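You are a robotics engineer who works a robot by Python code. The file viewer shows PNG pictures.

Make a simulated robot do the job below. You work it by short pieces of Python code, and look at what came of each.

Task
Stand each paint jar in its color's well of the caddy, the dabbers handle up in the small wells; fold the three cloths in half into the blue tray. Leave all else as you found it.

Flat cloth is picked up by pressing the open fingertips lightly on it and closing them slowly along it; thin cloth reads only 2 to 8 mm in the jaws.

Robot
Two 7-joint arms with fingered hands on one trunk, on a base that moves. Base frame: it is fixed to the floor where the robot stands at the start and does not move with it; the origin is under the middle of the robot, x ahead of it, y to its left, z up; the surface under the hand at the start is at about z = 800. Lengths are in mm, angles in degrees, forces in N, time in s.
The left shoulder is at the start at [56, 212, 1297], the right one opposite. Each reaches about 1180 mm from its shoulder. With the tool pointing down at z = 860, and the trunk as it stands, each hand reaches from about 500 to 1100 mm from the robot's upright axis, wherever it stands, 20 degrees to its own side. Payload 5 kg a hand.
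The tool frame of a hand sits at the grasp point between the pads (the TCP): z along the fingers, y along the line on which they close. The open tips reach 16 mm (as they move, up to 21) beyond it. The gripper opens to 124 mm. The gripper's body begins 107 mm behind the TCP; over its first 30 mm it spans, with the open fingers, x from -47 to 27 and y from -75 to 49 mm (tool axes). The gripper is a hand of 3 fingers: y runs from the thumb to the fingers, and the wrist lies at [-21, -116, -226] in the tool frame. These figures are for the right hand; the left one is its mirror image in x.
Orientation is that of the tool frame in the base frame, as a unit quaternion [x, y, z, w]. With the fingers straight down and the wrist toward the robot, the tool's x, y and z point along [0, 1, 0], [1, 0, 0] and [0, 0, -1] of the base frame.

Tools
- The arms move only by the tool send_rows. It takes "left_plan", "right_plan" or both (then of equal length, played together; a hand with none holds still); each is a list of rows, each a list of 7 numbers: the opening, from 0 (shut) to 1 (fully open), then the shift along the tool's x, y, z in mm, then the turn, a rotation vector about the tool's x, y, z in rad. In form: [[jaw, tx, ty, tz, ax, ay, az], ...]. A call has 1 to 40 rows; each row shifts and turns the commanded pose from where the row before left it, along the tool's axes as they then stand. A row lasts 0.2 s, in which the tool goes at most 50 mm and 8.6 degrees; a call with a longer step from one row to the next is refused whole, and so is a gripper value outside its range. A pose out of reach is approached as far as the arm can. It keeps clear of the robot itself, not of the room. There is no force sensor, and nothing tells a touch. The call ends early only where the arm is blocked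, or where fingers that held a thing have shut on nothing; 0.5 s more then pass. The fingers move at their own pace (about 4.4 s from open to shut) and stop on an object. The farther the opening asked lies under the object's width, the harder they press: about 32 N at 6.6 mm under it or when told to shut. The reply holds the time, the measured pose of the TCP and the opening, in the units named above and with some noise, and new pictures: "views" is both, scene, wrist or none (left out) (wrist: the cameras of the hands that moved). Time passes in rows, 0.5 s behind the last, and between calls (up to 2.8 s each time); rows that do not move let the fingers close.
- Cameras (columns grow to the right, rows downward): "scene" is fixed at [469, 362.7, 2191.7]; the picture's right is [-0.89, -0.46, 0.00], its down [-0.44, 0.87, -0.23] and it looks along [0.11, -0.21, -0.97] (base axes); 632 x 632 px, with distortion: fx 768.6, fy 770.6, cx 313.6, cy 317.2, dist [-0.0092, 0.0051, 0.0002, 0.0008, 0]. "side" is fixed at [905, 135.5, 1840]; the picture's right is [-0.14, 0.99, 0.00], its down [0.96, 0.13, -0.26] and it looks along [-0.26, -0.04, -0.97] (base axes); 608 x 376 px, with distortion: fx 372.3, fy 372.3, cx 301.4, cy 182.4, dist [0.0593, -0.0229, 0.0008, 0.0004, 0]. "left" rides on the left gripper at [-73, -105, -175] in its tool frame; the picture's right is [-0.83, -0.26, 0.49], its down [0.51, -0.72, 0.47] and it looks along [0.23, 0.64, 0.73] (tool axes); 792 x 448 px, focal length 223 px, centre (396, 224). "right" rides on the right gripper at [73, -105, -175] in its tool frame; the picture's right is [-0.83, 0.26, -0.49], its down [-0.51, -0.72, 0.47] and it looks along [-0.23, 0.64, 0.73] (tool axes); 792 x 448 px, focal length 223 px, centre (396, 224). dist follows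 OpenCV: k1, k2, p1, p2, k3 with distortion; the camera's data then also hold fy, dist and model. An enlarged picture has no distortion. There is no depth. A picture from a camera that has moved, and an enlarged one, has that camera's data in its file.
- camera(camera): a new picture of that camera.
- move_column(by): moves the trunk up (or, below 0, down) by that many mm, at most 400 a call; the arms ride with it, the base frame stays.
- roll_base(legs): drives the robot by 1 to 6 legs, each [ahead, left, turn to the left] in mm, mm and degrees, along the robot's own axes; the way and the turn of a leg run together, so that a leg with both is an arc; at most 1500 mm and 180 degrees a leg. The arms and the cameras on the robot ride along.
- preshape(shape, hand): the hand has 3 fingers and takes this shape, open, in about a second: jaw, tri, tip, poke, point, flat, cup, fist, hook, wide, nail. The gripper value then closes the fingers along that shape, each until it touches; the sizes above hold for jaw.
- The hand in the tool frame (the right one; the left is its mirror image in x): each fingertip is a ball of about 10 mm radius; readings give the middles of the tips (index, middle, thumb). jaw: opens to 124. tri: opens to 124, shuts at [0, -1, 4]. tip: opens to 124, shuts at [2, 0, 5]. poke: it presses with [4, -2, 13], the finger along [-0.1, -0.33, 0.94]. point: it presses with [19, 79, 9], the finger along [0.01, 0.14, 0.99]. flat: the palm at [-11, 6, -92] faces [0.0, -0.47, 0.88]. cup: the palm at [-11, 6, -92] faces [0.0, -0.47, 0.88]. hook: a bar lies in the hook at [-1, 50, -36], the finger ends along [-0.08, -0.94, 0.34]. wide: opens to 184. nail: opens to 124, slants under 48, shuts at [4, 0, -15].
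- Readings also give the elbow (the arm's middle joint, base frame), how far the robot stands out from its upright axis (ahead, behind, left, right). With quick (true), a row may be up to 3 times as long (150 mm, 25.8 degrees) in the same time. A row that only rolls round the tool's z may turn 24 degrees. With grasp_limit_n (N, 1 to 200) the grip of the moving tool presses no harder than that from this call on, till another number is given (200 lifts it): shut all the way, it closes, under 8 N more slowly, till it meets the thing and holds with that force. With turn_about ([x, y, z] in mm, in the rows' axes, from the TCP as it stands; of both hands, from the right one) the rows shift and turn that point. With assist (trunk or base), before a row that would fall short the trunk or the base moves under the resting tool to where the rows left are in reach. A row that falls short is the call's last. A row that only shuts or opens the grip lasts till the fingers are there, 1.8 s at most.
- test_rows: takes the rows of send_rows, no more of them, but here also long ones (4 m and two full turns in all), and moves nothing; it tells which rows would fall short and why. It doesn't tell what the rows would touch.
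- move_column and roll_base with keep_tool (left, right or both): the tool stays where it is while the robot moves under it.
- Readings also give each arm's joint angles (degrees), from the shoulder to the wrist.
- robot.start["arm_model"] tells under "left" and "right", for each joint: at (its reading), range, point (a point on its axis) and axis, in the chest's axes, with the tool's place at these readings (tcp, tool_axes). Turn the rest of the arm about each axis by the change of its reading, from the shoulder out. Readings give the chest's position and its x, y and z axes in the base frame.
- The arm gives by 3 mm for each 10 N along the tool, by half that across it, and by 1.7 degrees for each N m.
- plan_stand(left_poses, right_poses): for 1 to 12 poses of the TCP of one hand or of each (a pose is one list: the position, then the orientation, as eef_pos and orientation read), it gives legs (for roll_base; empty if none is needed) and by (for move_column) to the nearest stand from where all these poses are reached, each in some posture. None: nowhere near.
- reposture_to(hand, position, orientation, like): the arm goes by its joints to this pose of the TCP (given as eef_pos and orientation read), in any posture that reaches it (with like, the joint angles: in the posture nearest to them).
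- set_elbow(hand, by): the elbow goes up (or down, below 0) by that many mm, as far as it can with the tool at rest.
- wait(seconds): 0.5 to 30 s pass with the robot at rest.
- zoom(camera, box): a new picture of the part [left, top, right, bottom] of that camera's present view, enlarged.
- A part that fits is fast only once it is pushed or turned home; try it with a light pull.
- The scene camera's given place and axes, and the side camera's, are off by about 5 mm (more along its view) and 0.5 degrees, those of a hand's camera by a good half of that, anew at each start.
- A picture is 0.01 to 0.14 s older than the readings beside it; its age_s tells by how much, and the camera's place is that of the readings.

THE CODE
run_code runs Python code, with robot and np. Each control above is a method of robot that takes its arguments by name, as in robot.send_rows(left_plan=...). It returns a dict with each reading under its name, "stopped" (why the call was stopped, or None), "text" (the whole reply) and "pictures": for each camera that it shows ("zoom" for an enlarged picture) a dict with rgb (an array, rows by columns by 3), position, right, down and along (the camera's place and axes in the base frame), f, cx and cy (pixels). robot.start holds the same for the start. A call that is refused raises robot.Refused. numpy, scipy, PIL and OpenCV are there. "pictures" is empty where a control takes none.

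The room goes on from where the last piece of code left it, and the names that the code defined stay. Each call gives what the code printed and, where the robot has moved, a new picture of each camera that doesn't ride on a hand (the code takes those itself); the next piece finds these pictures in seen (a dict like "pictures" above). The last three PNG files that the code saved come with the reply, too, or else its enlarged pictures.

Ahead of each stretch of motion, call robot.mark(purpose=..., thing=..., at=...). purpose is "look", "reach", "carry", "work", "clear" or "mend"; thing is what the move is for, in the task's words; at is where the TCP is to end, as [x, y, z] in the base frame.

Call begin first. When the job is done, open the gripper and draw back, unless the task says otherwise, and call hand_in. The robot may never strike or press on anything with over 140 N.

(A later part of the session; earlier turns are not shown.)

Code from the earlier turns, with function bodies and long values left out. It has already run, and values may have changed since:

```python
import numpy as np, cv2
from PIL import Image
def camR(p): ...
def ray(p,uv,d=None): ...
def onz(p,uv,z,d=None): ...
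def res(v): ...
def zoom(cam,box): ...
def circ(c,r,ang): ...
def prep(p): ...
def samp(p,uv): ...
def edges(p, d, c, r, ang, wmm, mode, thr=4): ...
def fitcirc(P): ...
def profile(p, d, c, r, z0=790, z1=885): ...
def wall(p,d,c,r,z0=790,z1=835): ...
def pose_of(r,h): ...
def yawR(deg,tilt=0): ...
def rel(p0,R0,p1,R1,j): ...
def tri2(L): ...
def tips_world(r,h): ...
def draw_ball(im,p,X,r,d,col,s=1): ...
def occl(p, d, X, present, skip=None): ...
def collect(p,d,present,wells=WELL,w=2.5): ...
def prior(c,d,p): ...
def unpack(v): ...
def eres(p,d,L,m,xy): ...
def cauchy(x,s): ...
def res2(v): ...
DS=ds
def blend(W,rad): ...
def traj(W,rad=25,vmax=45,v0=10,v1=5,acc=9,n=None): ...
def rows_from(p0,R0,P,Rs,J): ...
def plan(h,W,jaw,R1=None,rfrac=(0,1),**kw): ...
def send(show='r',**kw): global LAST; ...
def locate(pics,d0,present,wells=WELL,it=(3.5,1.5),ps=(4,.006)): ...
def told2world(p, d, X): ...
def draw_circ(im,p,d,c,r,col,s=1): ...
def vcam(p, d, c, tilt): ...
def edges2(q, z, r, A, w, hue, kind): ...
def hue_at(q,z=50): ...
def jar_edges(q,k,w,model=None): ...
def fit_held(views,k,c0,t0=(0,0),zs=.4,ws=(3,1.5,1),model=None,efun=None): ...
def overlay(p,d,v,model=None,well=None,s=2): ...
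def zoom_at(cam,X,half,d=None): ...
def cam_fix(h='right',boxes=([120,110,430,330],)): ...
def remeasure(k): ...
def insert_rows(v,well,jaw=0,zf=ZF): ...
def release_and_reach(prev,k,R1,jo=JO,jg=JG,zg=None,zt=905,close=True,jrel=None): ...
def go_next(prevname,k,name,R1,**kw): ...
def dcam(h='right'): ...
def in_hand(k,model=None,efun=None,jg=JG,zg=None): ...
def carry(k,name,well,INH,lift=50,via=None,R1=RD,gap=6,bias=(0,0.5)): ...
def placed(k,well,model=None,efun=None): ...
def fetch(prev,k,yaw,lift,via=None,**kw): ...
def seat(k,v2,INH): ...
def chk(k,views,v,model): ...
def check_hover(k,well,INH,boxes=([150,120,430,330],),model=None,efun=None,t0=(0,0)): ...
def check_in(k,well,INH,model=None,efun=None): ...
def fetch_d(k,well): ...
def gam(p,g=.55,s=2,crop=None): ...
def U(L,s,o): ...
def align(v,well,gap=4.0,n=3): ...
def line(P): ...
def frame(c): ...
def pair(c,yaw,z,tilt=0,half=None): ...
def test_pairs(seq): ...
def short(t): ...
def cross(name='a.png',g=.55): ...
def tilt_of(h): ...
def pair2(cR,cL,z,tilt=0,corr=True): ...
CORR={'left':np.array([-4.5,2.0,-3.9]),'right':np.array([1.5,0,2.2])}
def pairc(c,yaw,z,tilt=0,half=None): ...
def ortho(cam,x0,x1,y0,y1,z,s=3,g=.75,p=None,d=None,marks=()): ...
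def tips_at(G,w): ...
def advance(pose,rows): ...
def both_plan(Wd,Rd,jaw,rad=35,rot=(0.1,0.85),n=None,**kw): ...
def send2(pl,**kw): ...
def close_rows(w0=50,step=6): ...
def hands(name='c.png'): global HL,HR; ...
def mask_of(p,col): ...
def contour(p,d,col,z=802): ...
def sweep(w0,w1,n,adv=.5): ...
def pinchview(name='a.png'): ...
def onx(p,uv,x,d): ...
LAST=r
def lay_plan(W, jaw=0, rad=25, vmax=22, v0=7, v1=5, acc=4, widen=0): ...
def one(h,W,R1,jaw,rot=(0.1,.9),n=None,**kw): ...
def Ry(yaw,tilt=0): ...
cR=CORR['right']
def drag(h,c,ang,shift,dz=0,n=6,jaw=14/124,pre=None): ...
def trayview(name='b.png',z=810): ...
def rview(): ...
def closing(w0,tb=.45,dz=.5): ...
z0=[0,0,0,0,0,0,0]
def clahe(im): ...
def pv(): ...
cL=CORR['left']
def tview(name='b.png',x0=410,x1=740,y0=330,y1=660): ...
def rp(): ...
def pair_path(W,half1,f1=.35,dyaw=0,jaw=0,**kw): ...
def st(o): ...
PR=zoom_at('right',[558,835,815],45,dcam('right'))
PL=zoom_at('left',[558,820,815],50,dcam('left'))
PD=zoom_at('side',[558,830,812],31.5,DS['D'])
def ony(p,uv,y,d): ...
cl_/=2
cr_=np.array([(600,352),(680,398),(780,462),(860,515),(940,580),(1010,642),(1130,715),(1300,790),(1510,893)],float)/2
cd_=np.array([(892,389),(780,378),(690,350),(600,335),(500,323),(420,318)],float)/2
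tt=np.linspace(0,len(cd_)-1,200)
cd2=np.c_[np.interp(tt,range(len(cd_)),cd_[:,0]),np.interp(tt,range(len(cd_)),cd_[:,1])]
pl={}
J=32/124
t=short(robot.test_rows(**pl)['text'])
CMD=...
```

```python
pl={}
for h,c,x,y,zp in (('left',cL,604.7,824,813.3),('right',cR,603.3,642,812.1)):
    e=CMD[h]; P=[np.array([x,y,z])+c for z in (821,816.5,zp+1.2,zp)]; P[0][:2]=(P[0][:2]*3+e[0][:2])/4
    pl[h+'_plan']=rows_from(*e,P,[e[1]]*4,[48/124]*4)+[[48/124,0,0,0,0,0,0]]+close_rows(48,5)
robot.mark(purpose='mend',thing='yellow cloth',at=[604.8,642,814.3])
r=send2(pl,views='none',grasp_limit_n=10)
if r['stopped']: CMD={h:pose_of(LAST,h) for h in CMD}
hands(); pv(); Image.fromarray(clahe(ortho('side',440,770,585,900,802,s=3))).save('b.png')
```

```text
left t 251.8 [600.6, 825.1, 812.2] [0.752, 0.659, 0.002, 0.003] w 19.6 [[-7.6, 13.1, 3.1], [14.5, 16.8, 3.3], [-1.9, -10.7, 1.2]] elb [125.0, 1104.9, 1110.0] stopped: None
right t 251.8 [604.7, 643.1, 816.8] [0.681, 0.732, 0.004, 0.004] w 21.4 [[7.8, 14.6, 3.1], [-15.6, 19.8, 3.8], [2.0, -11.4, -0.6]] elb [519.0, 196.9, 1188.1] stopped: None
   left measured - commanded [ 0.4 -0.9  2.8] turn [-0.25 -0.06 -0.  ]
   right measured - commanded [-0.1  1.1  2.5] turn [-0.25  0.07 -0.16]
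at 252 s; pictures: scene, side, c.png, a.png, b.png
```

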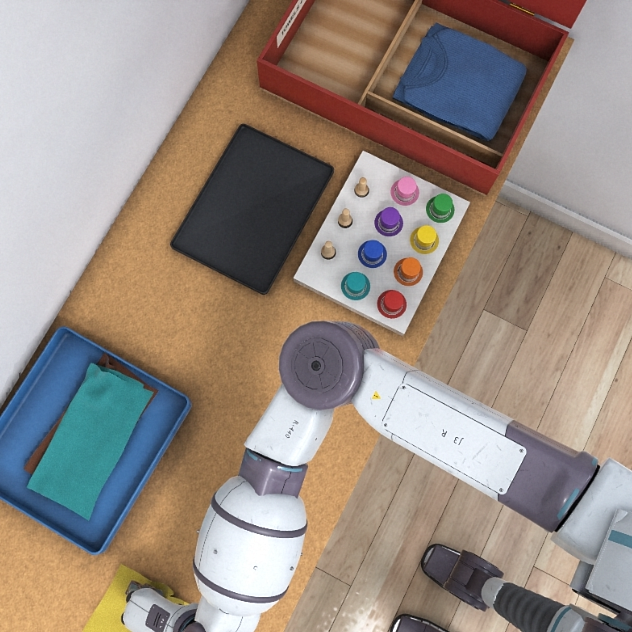

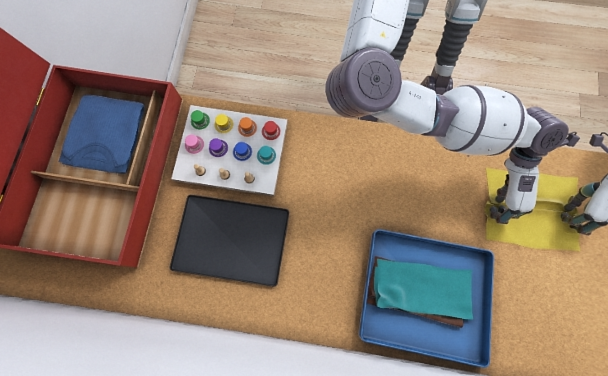

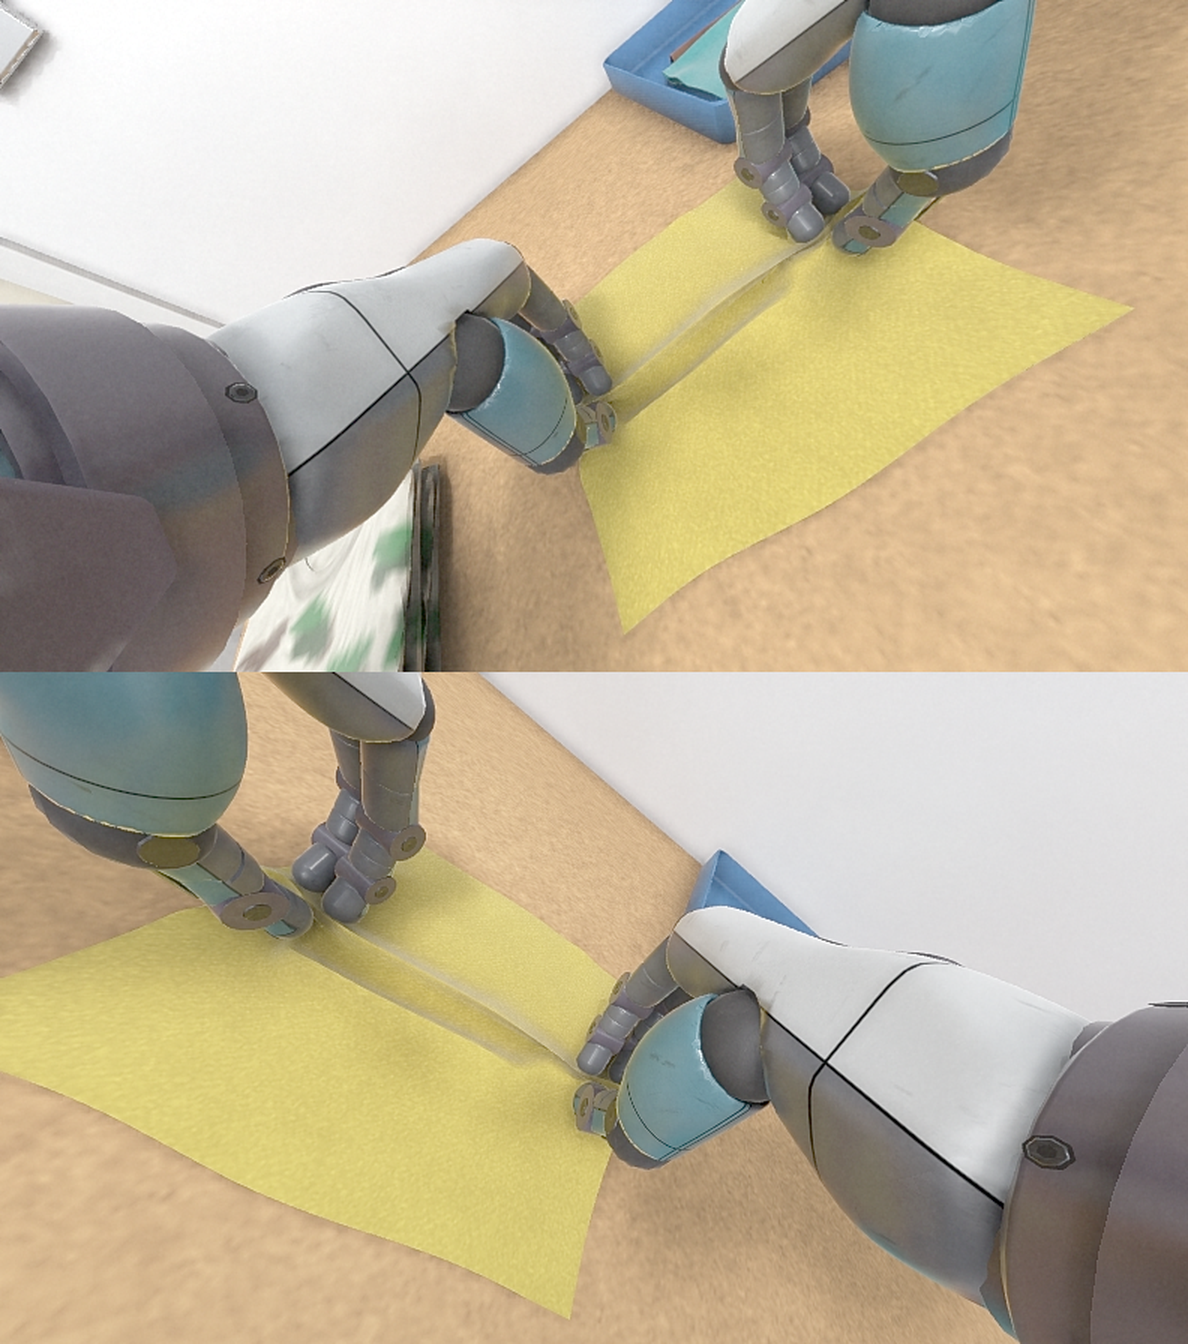

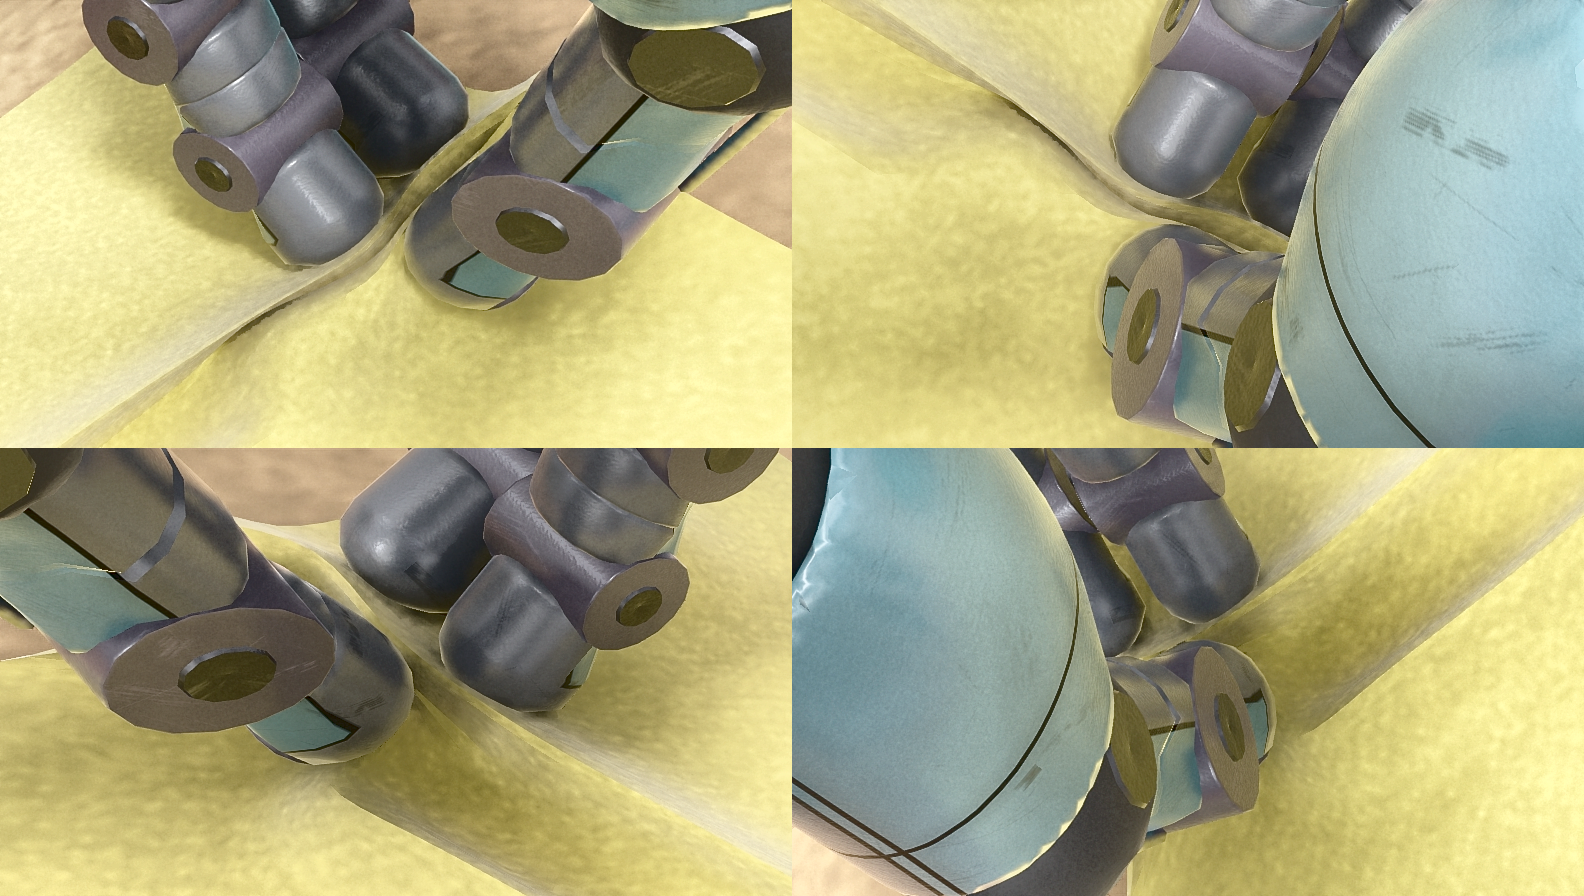

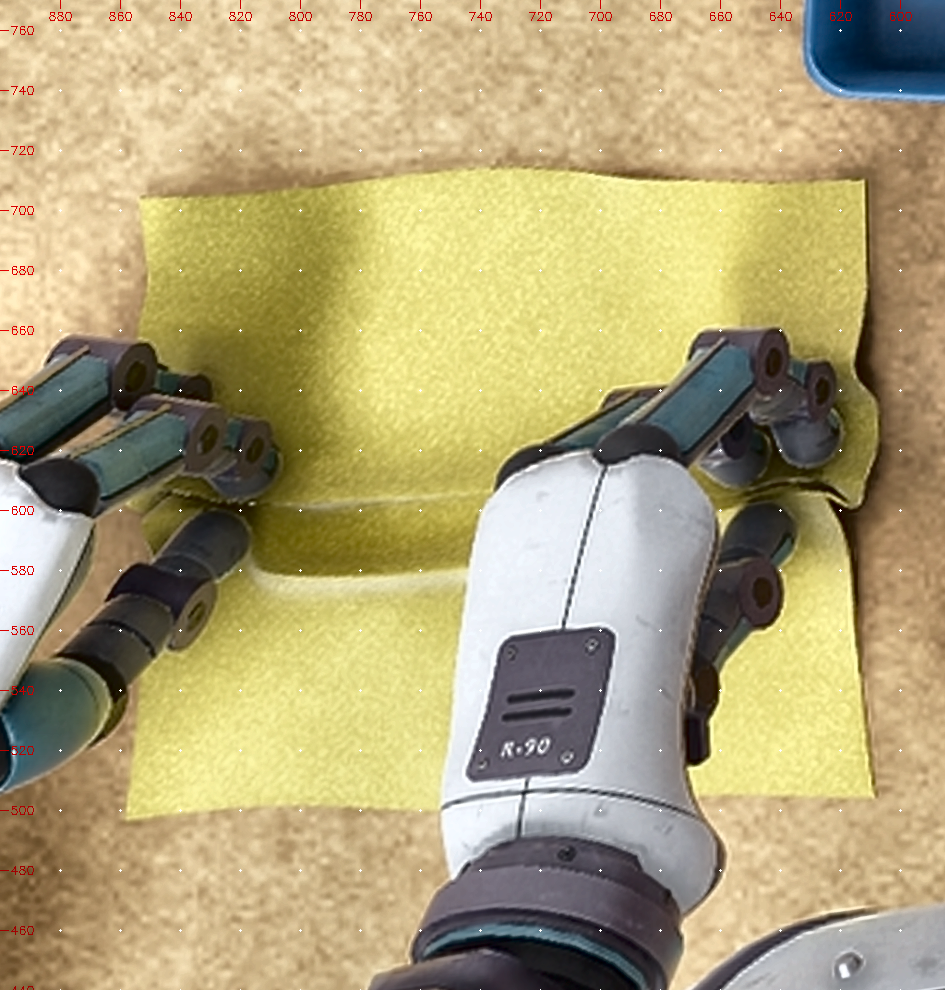

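```python
upY=[[0,0,0,-1.2,0,0,0],[0,0,0,-.8,0,0,0],z0,z0,z0,[0,0,0,-3,0,0,0],[0,0,0,-5,0,0,0],[0,0,0,-7,0,0,0],[0,0,0,-8,0,0,0],[0,0,0,-7,0,0,0]]
uL=[list(x) for x in upY]; uR=[list(x) for x in upY]; uR[0][3]=-.9
for i in (5,6): uL[i][1]=-.7; uR[i][1]=.7
robot.mark(purpose='carry',thing='yellow cloth',at=[605,643,846])
r=send2({'left_plan':uL,'right_plan':uR},views='none')
if r['stopped']: CMD={h:pose_of(LAST,h) for h in CMD}
hands(); pv(); Image.fromarray(clahe(ortho('side',440,770,585,900,802,s=3))).save('b.png')
```

```text
left t 254.3 [599.5, 824.3, 841.9] [0.752, 0.659, 0.001, 0.001] w 4.9 [[-9.7, 10.5, 4.2], [15.2, 8.8, 3.3], [-1.2, -5.7, 1.4]] elb [126.1, 1111.0, 1124.2] stopped: None
right t 254.3 [603.5, 643.2, 846.0] [0.682, 0.731, 0.002, 0.003] w 7.2 [[8.0, 11.7, 3.9], [-17.0, 11.0, 3.2], [1.7, -8.1, 1.6]] elb [523.0, 192.8, 1205.0] stopped: None
   left measured - commanded [-0.43 -0.32  0.5 ] turn [0. 0. 0.]
   right measured - commanded [-0.98 -0.23  0.  ] turn [0. 0. 0.]
at 256 s; pictures: scene, side, c.png, a.png, b.png
```

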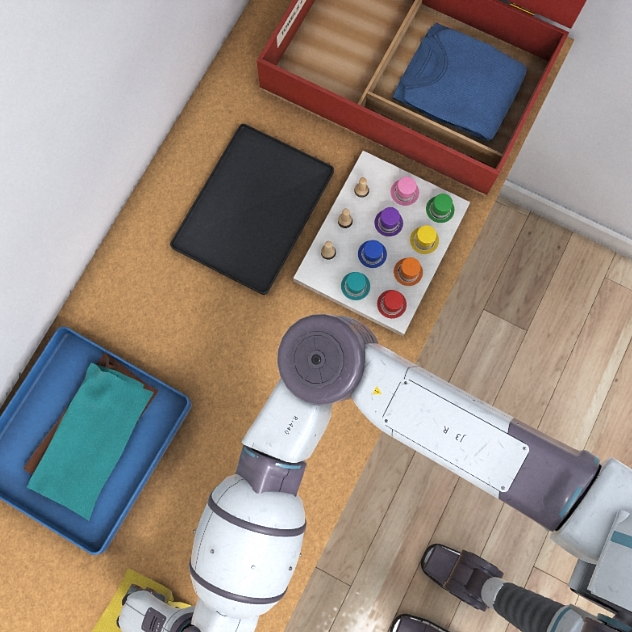

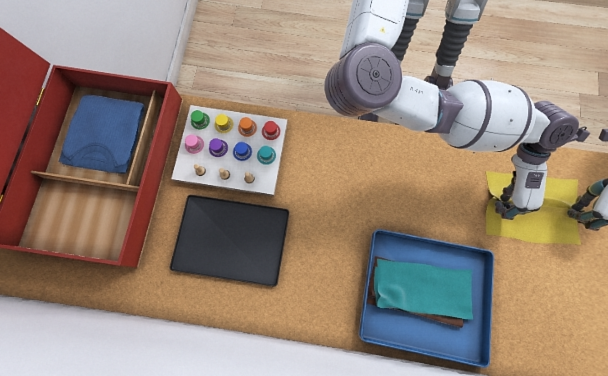

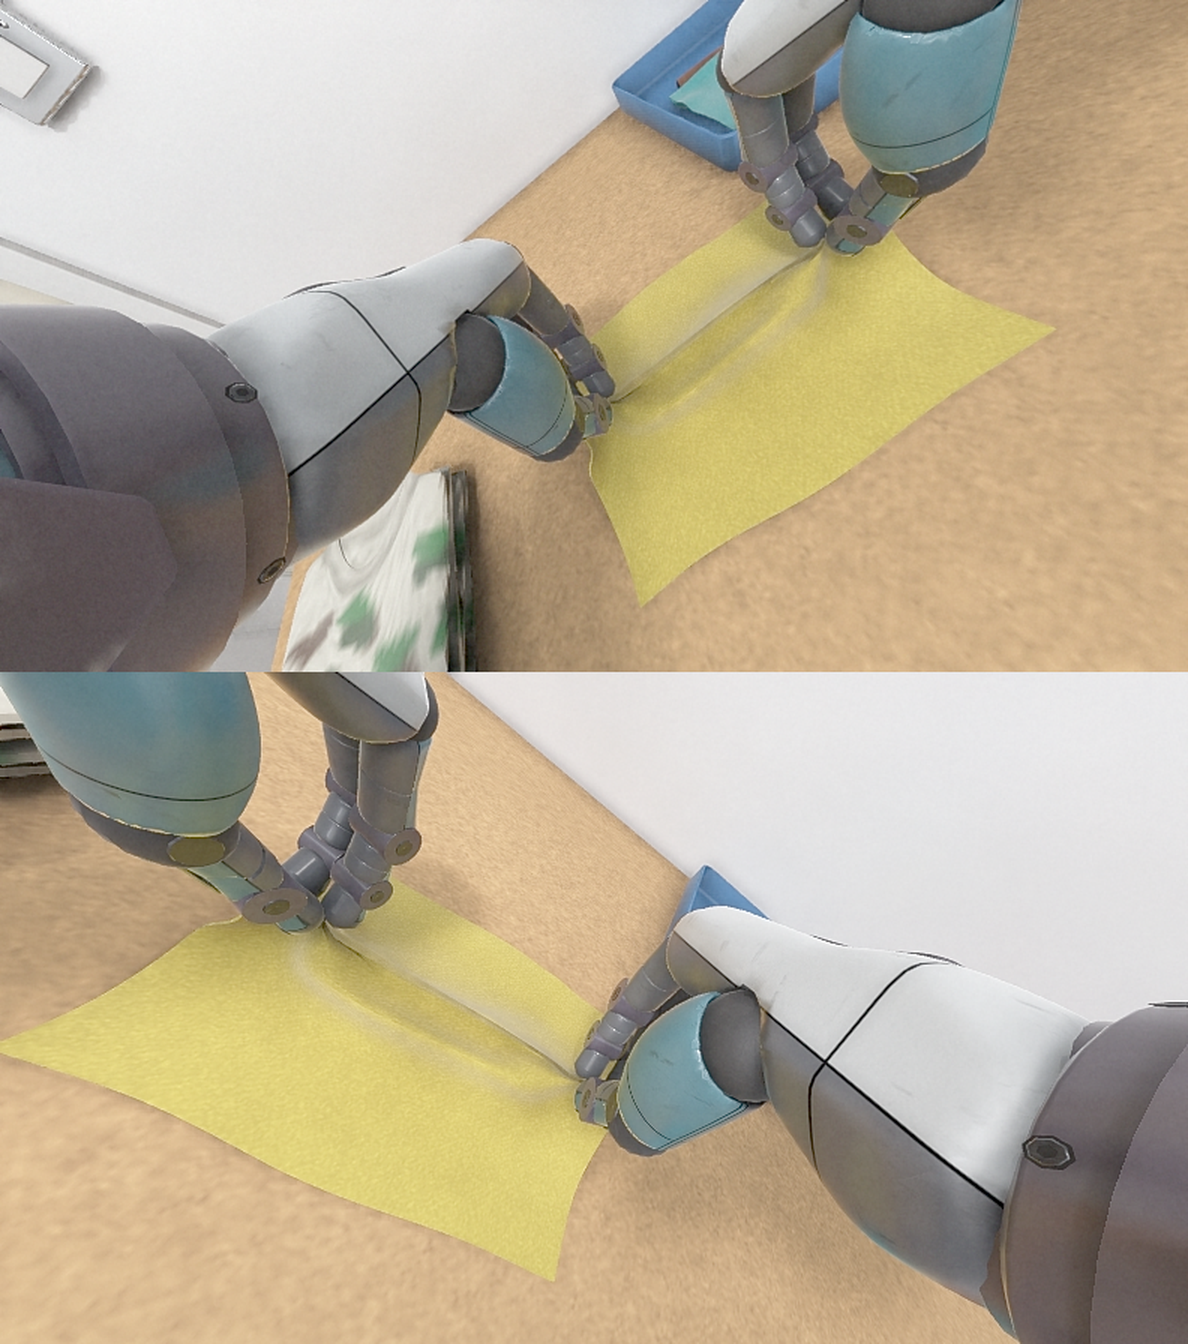

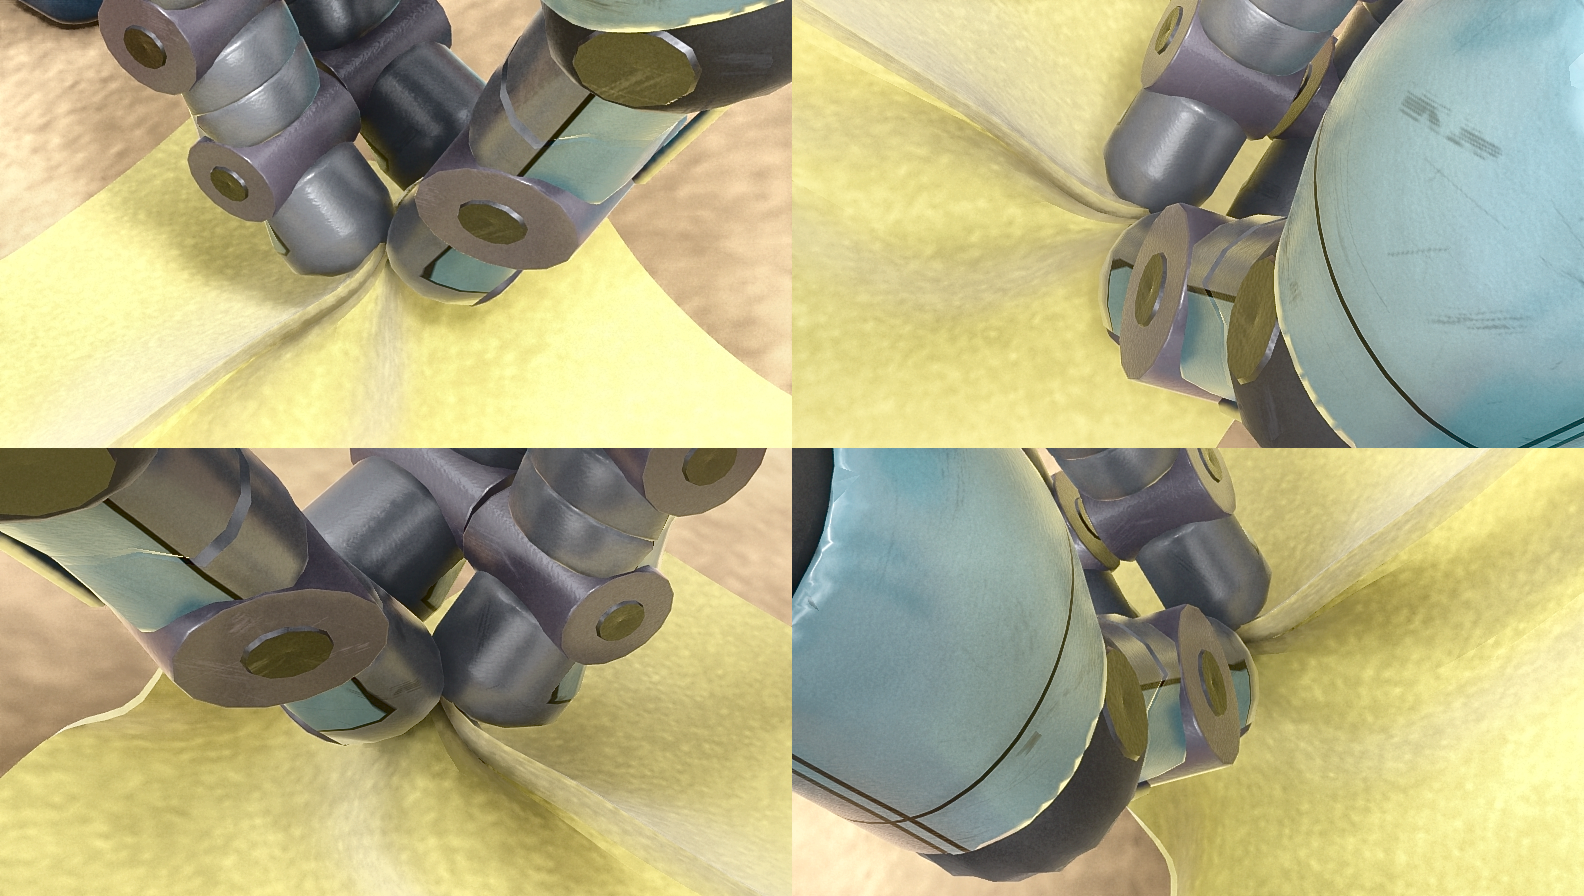

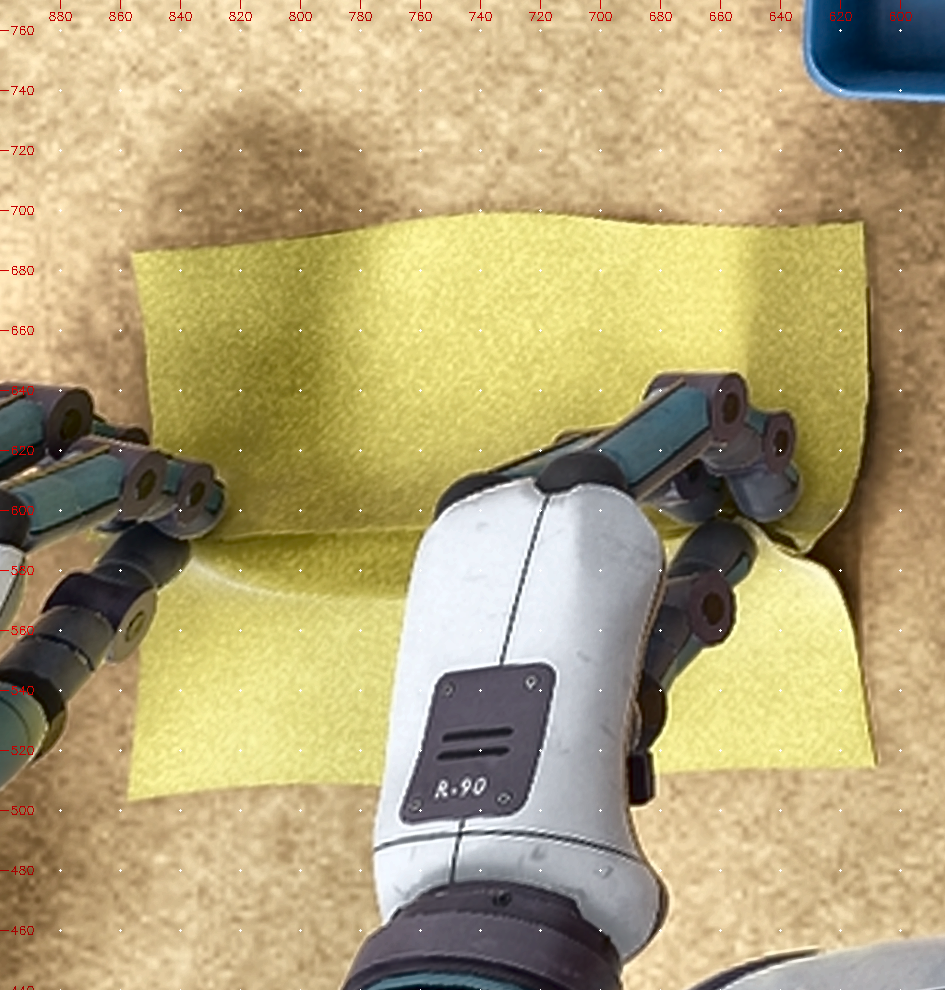

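```python
pw={h:CMD[h][0]-CORR[h] for h in CMD}; v=(pw['left']-pw['right'])/2; print(v)
pl=pair_path([(604,731,945),(625,700,1004),(778,458,1004)],(3,89.2,0),f1=.6,dyaw=0,rad=45,vmax=26,v0=5,v1=4,acc=2.2)
t=short(robot.test_rows(**pl)['text']); print(t)
if t=='every row is in reach':
    robot.mark(purpose='carry',thing='yellow cloth',at=[776.5,369,1006])
    r=send2(pl,views='none')
    if r['stopped']: CMD={h:pose_of(LAST,h) for h in CMD}
    hands()
    m=(pose_of(LAST,'left')[0]+pose_of(LAST,'right')[0])/2-[0,0,70]
    a=gam(zoom_at('side',m,60,DS['D']),.8,1); b=gam(zoom_at('scene',m,100,DS['S']),.8,1)
    Image.fromarray(clahe(a)).resize((1520,940),Image.LANCZOS).save('a.png'); Image.fromarray(clahe(b)).resize((948,948),Image.LANCZOS).save('b.png')
```

```text
[ 0.72 89.59  0.75]
from [603.7  733.03 844.55] [ 0.72 89.59  0.75] 179.19654082993864 26 rows
every row is in reach
left t 257.9 [600.5, 822.5, 903.9] [0.752, 0.659, 0.001, 0.001] w 0.0 [[-8.3, 6.7, 5.2], [14.4, 3.3, 4.1], [0.1, -6.5, 2.9]] elb [129.9, 1120.0, 1151.0] stopped: stopped in row 6 (left hand): the held thing left the tool; the commanded pose is now the measured one
right t 257.9 [602.6, 642.0, 907.8] [0.681, 0.732, 0.003, 0.004] w 6.8 [[8.0, 11.7, 3.9], [-16.5, 10.6, 3.8], [1.7, -8.1, 1.6]] elb [527.9, 185.1, 1241.0] stopped: stopped in row 6 (left hand): the held thing left the tool; the commanded pose is now the measured one
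t: 257.9
left_eef_pos: [600.5, 822.5, 903.9]
left_orientation: [0.752, 0.659, 0.001, 0.001]
left_width: 0.0
left_shape: jaw
left_fingertips: [[-8.3, 6.7, 5.2], [14.4, 3.3, 4.1], [0.1, -6.5, 2.9]]
left_joint angles: [37.7, 72.3, -30.1, 123.1, 46.1, -58.4, 39.6]
left_elbow: [129.9, 1120.0, 1151.0]
right_eef_pos: [602.6, 642.0, 907.8]
right_orientation: [0.681, 0.732, 0.003, 0.004]
right_width: 6.8
right_shape: jaw
right_fingertips: [[8.0, 11.7, 3.9], [-16.5, 10.6, 3.8], [1.7, -8.1, 1.6]]
right_joint angles: [105.7, 11.4, -105.2, 109.5, -138.5, 83.0, -77.1]
right_elbow: [527.9, 185.1, 1241.0]
left joints allow a turn about the tool's z of: [210.0, -60.0]
right joints allow a turn about the tool's z of: [280.0, -70.0]
trunk travel left (down, up): [-487.0, 77.0]
robot x, y, heading: [0.8, 458.3, -0.1]
stands out: [670.0, 260.0, 750.0, 350.0]
chest position: [35.8, 457.5, 1305.3]
chest axes: [[0.9311, 0.0003, -0.3648], [-0.0003, 1.0, 0.0002], [0.3648, -0.0001, 0.9311]]
stopped in row 6 (left hand): the held thing left the tool; the commanded pose is now the measured one
   left measured - commanded [-176.   273.3  -96.2] turn [0. 0. 0.]
   right measured - commanded [-173.9  273.2  -98.4] turn [-0.16 -0.01 -0.16]
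at 259 s; pictures: scene, side, c.png, a.png, b.png
```

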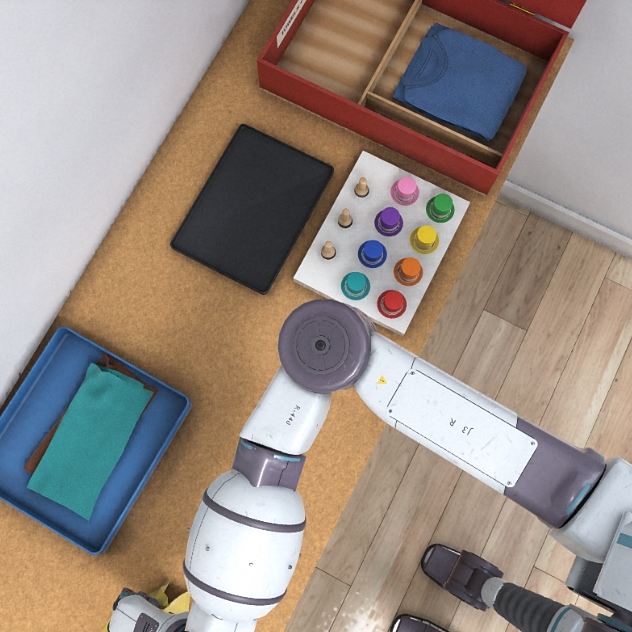

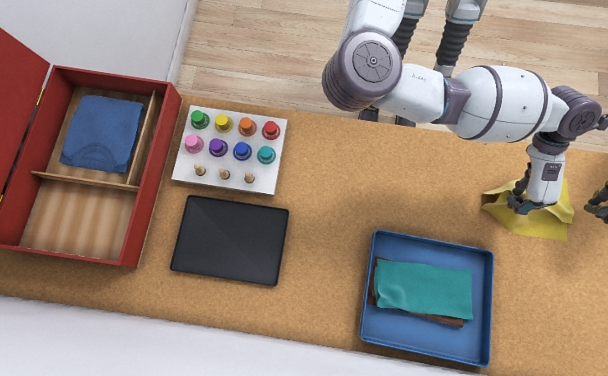

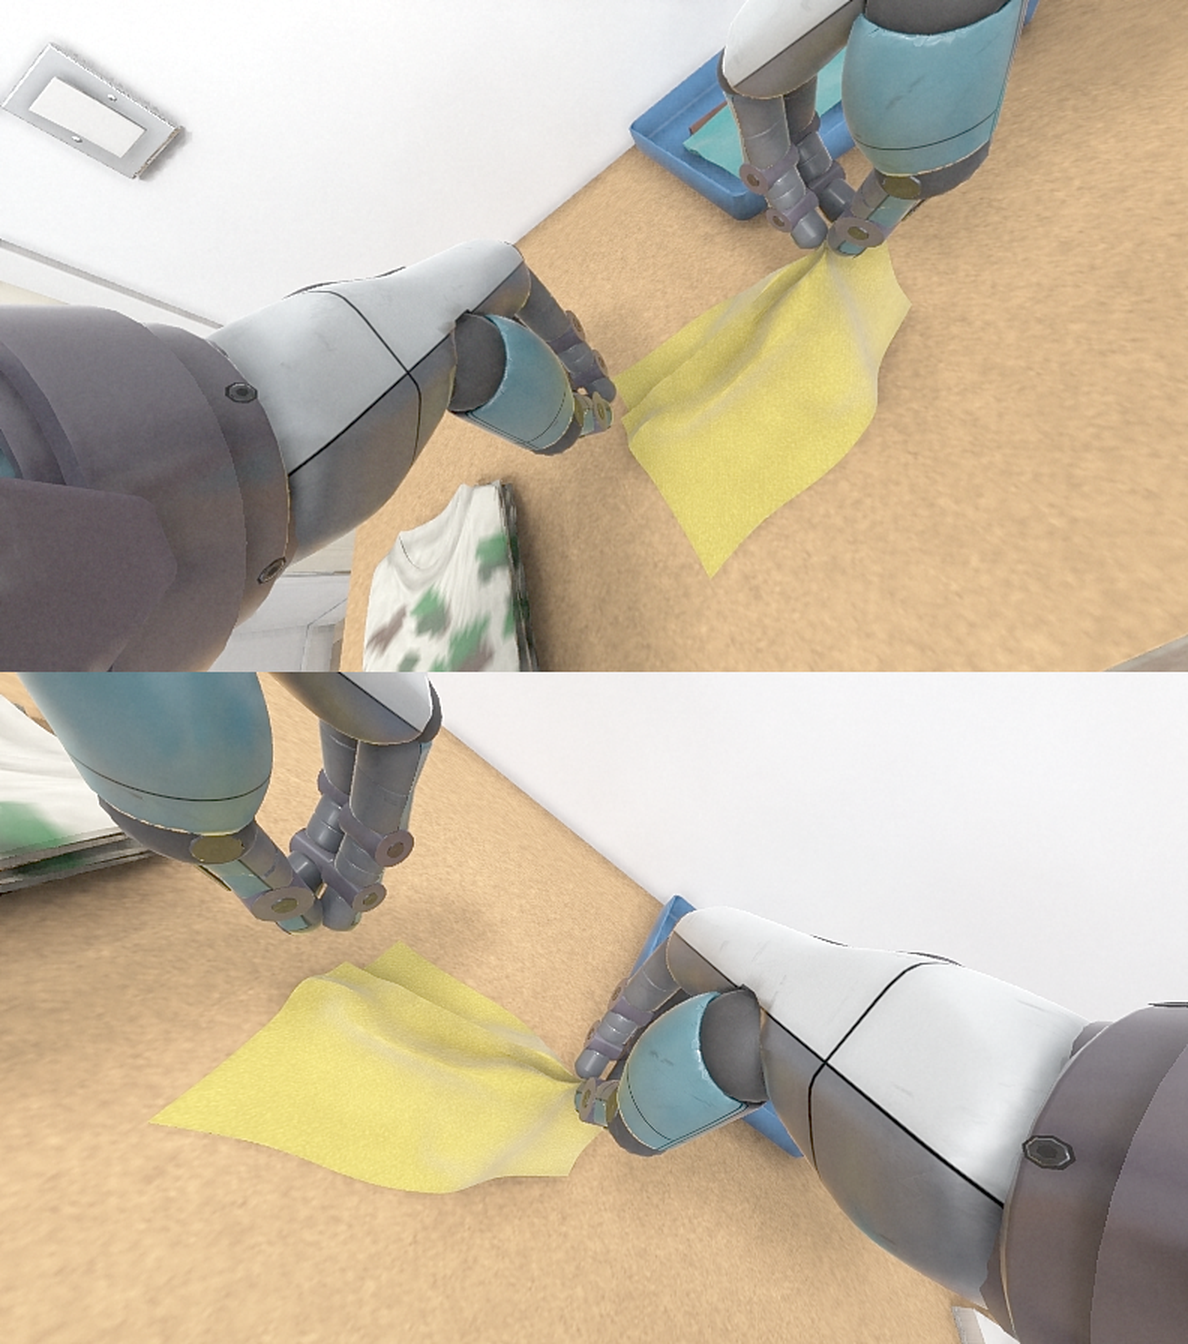

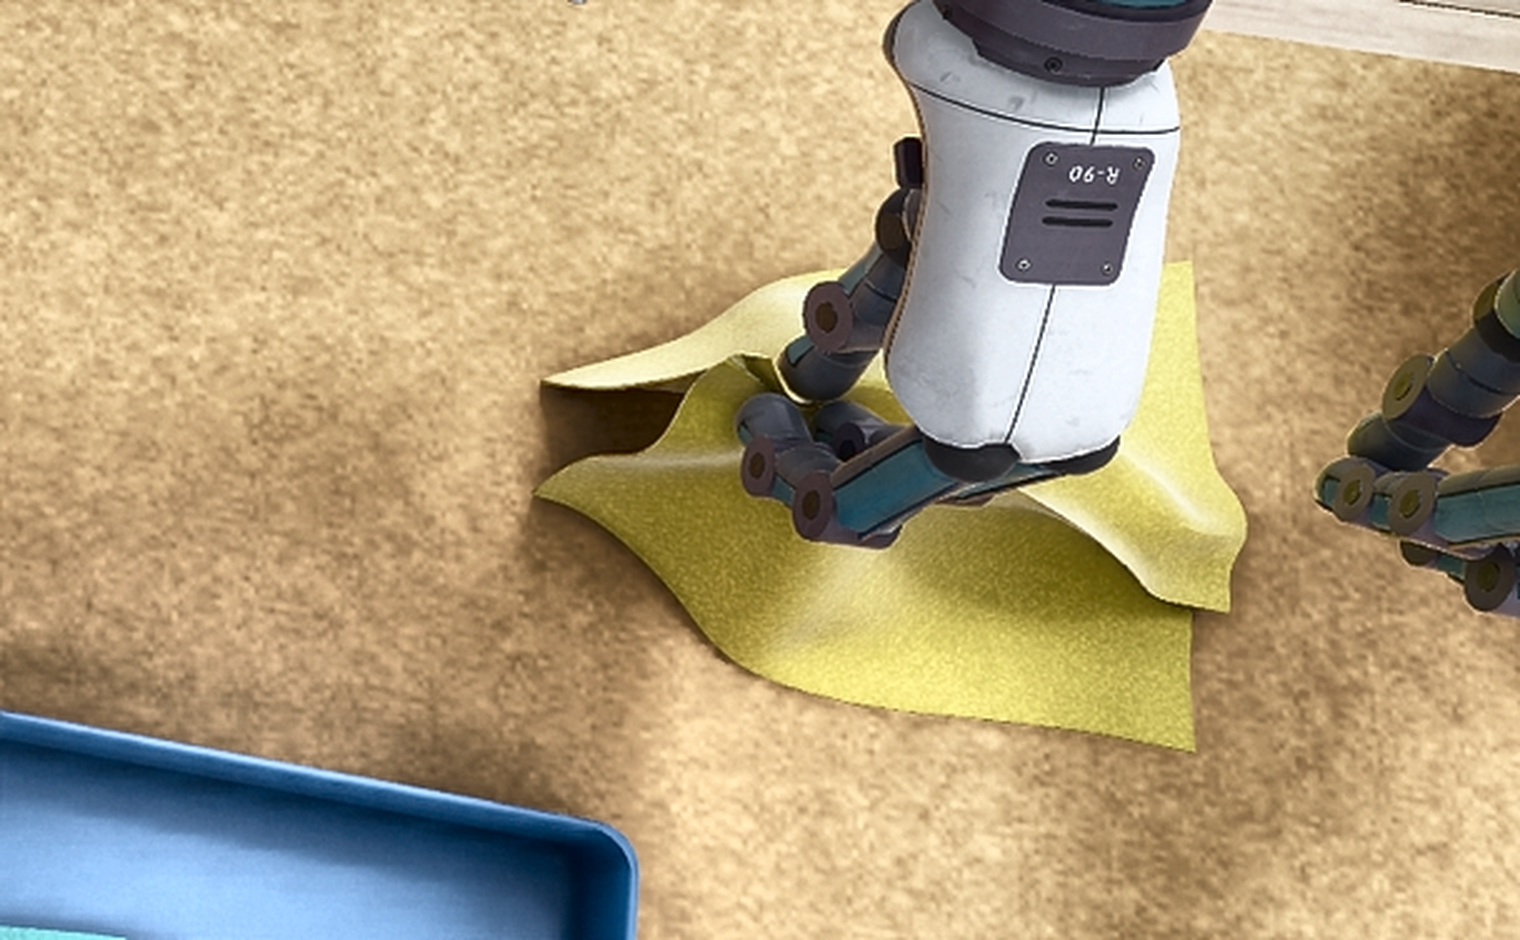

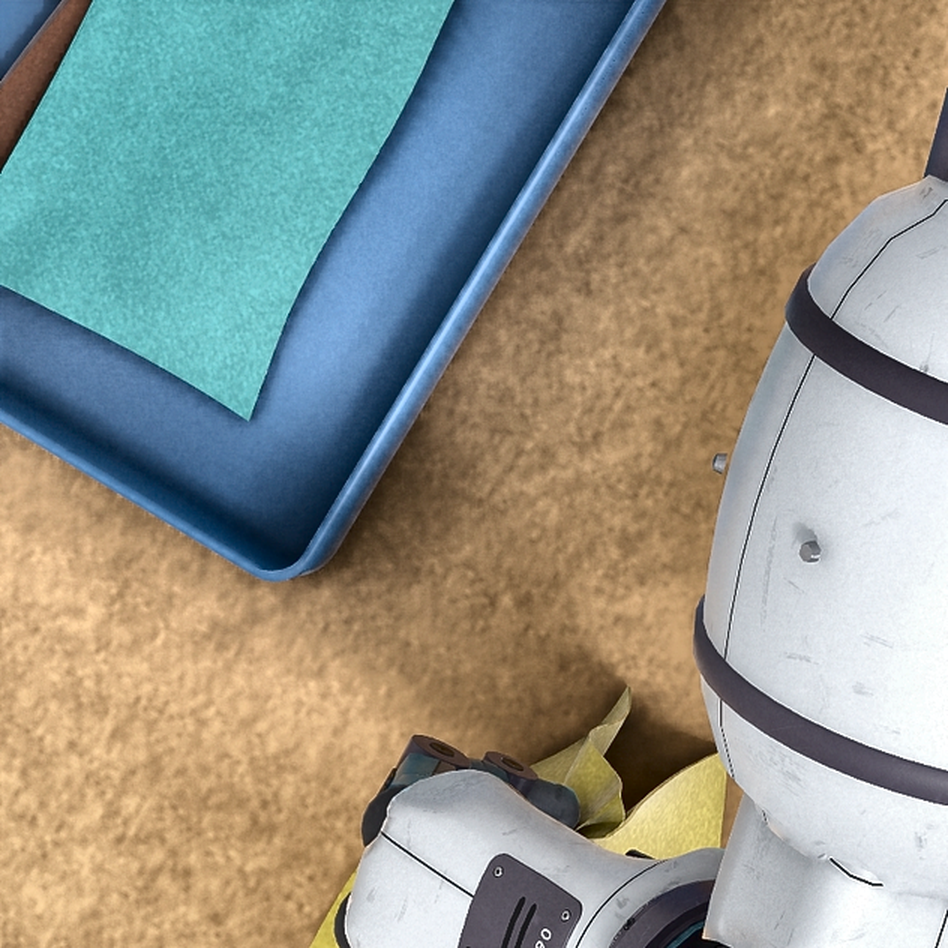

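```python
PR=zoom_at('right',[600,810,812],75,dcam('right')); PL=zoom_at('left',[600,800,812],75,dcam('left')); PD=zoom_at('side',[600,800,812],36,DS['D'])
Image.fromarray(np.vstack([clahe(gam(PR,1,1)),clahe(gam(PL,1,1))])).resize((1584,1792),Image.LANCZOS).save('a.png')
Image.fromarray(clahe(gam(PD,1,2))).save('b.png')
Image.fromarray(np.hstack([clahe(ortho('side',470,730,690,880,802,s=3.2)),clahe(ortho('right',470,730,690,880,802,s=3.2)),clahe(ortho('left',470,730,690,880,802,s=3.2))])).save('c.png')
```

```text
at 259 s; pictures: a.png, b.png, c.png
```

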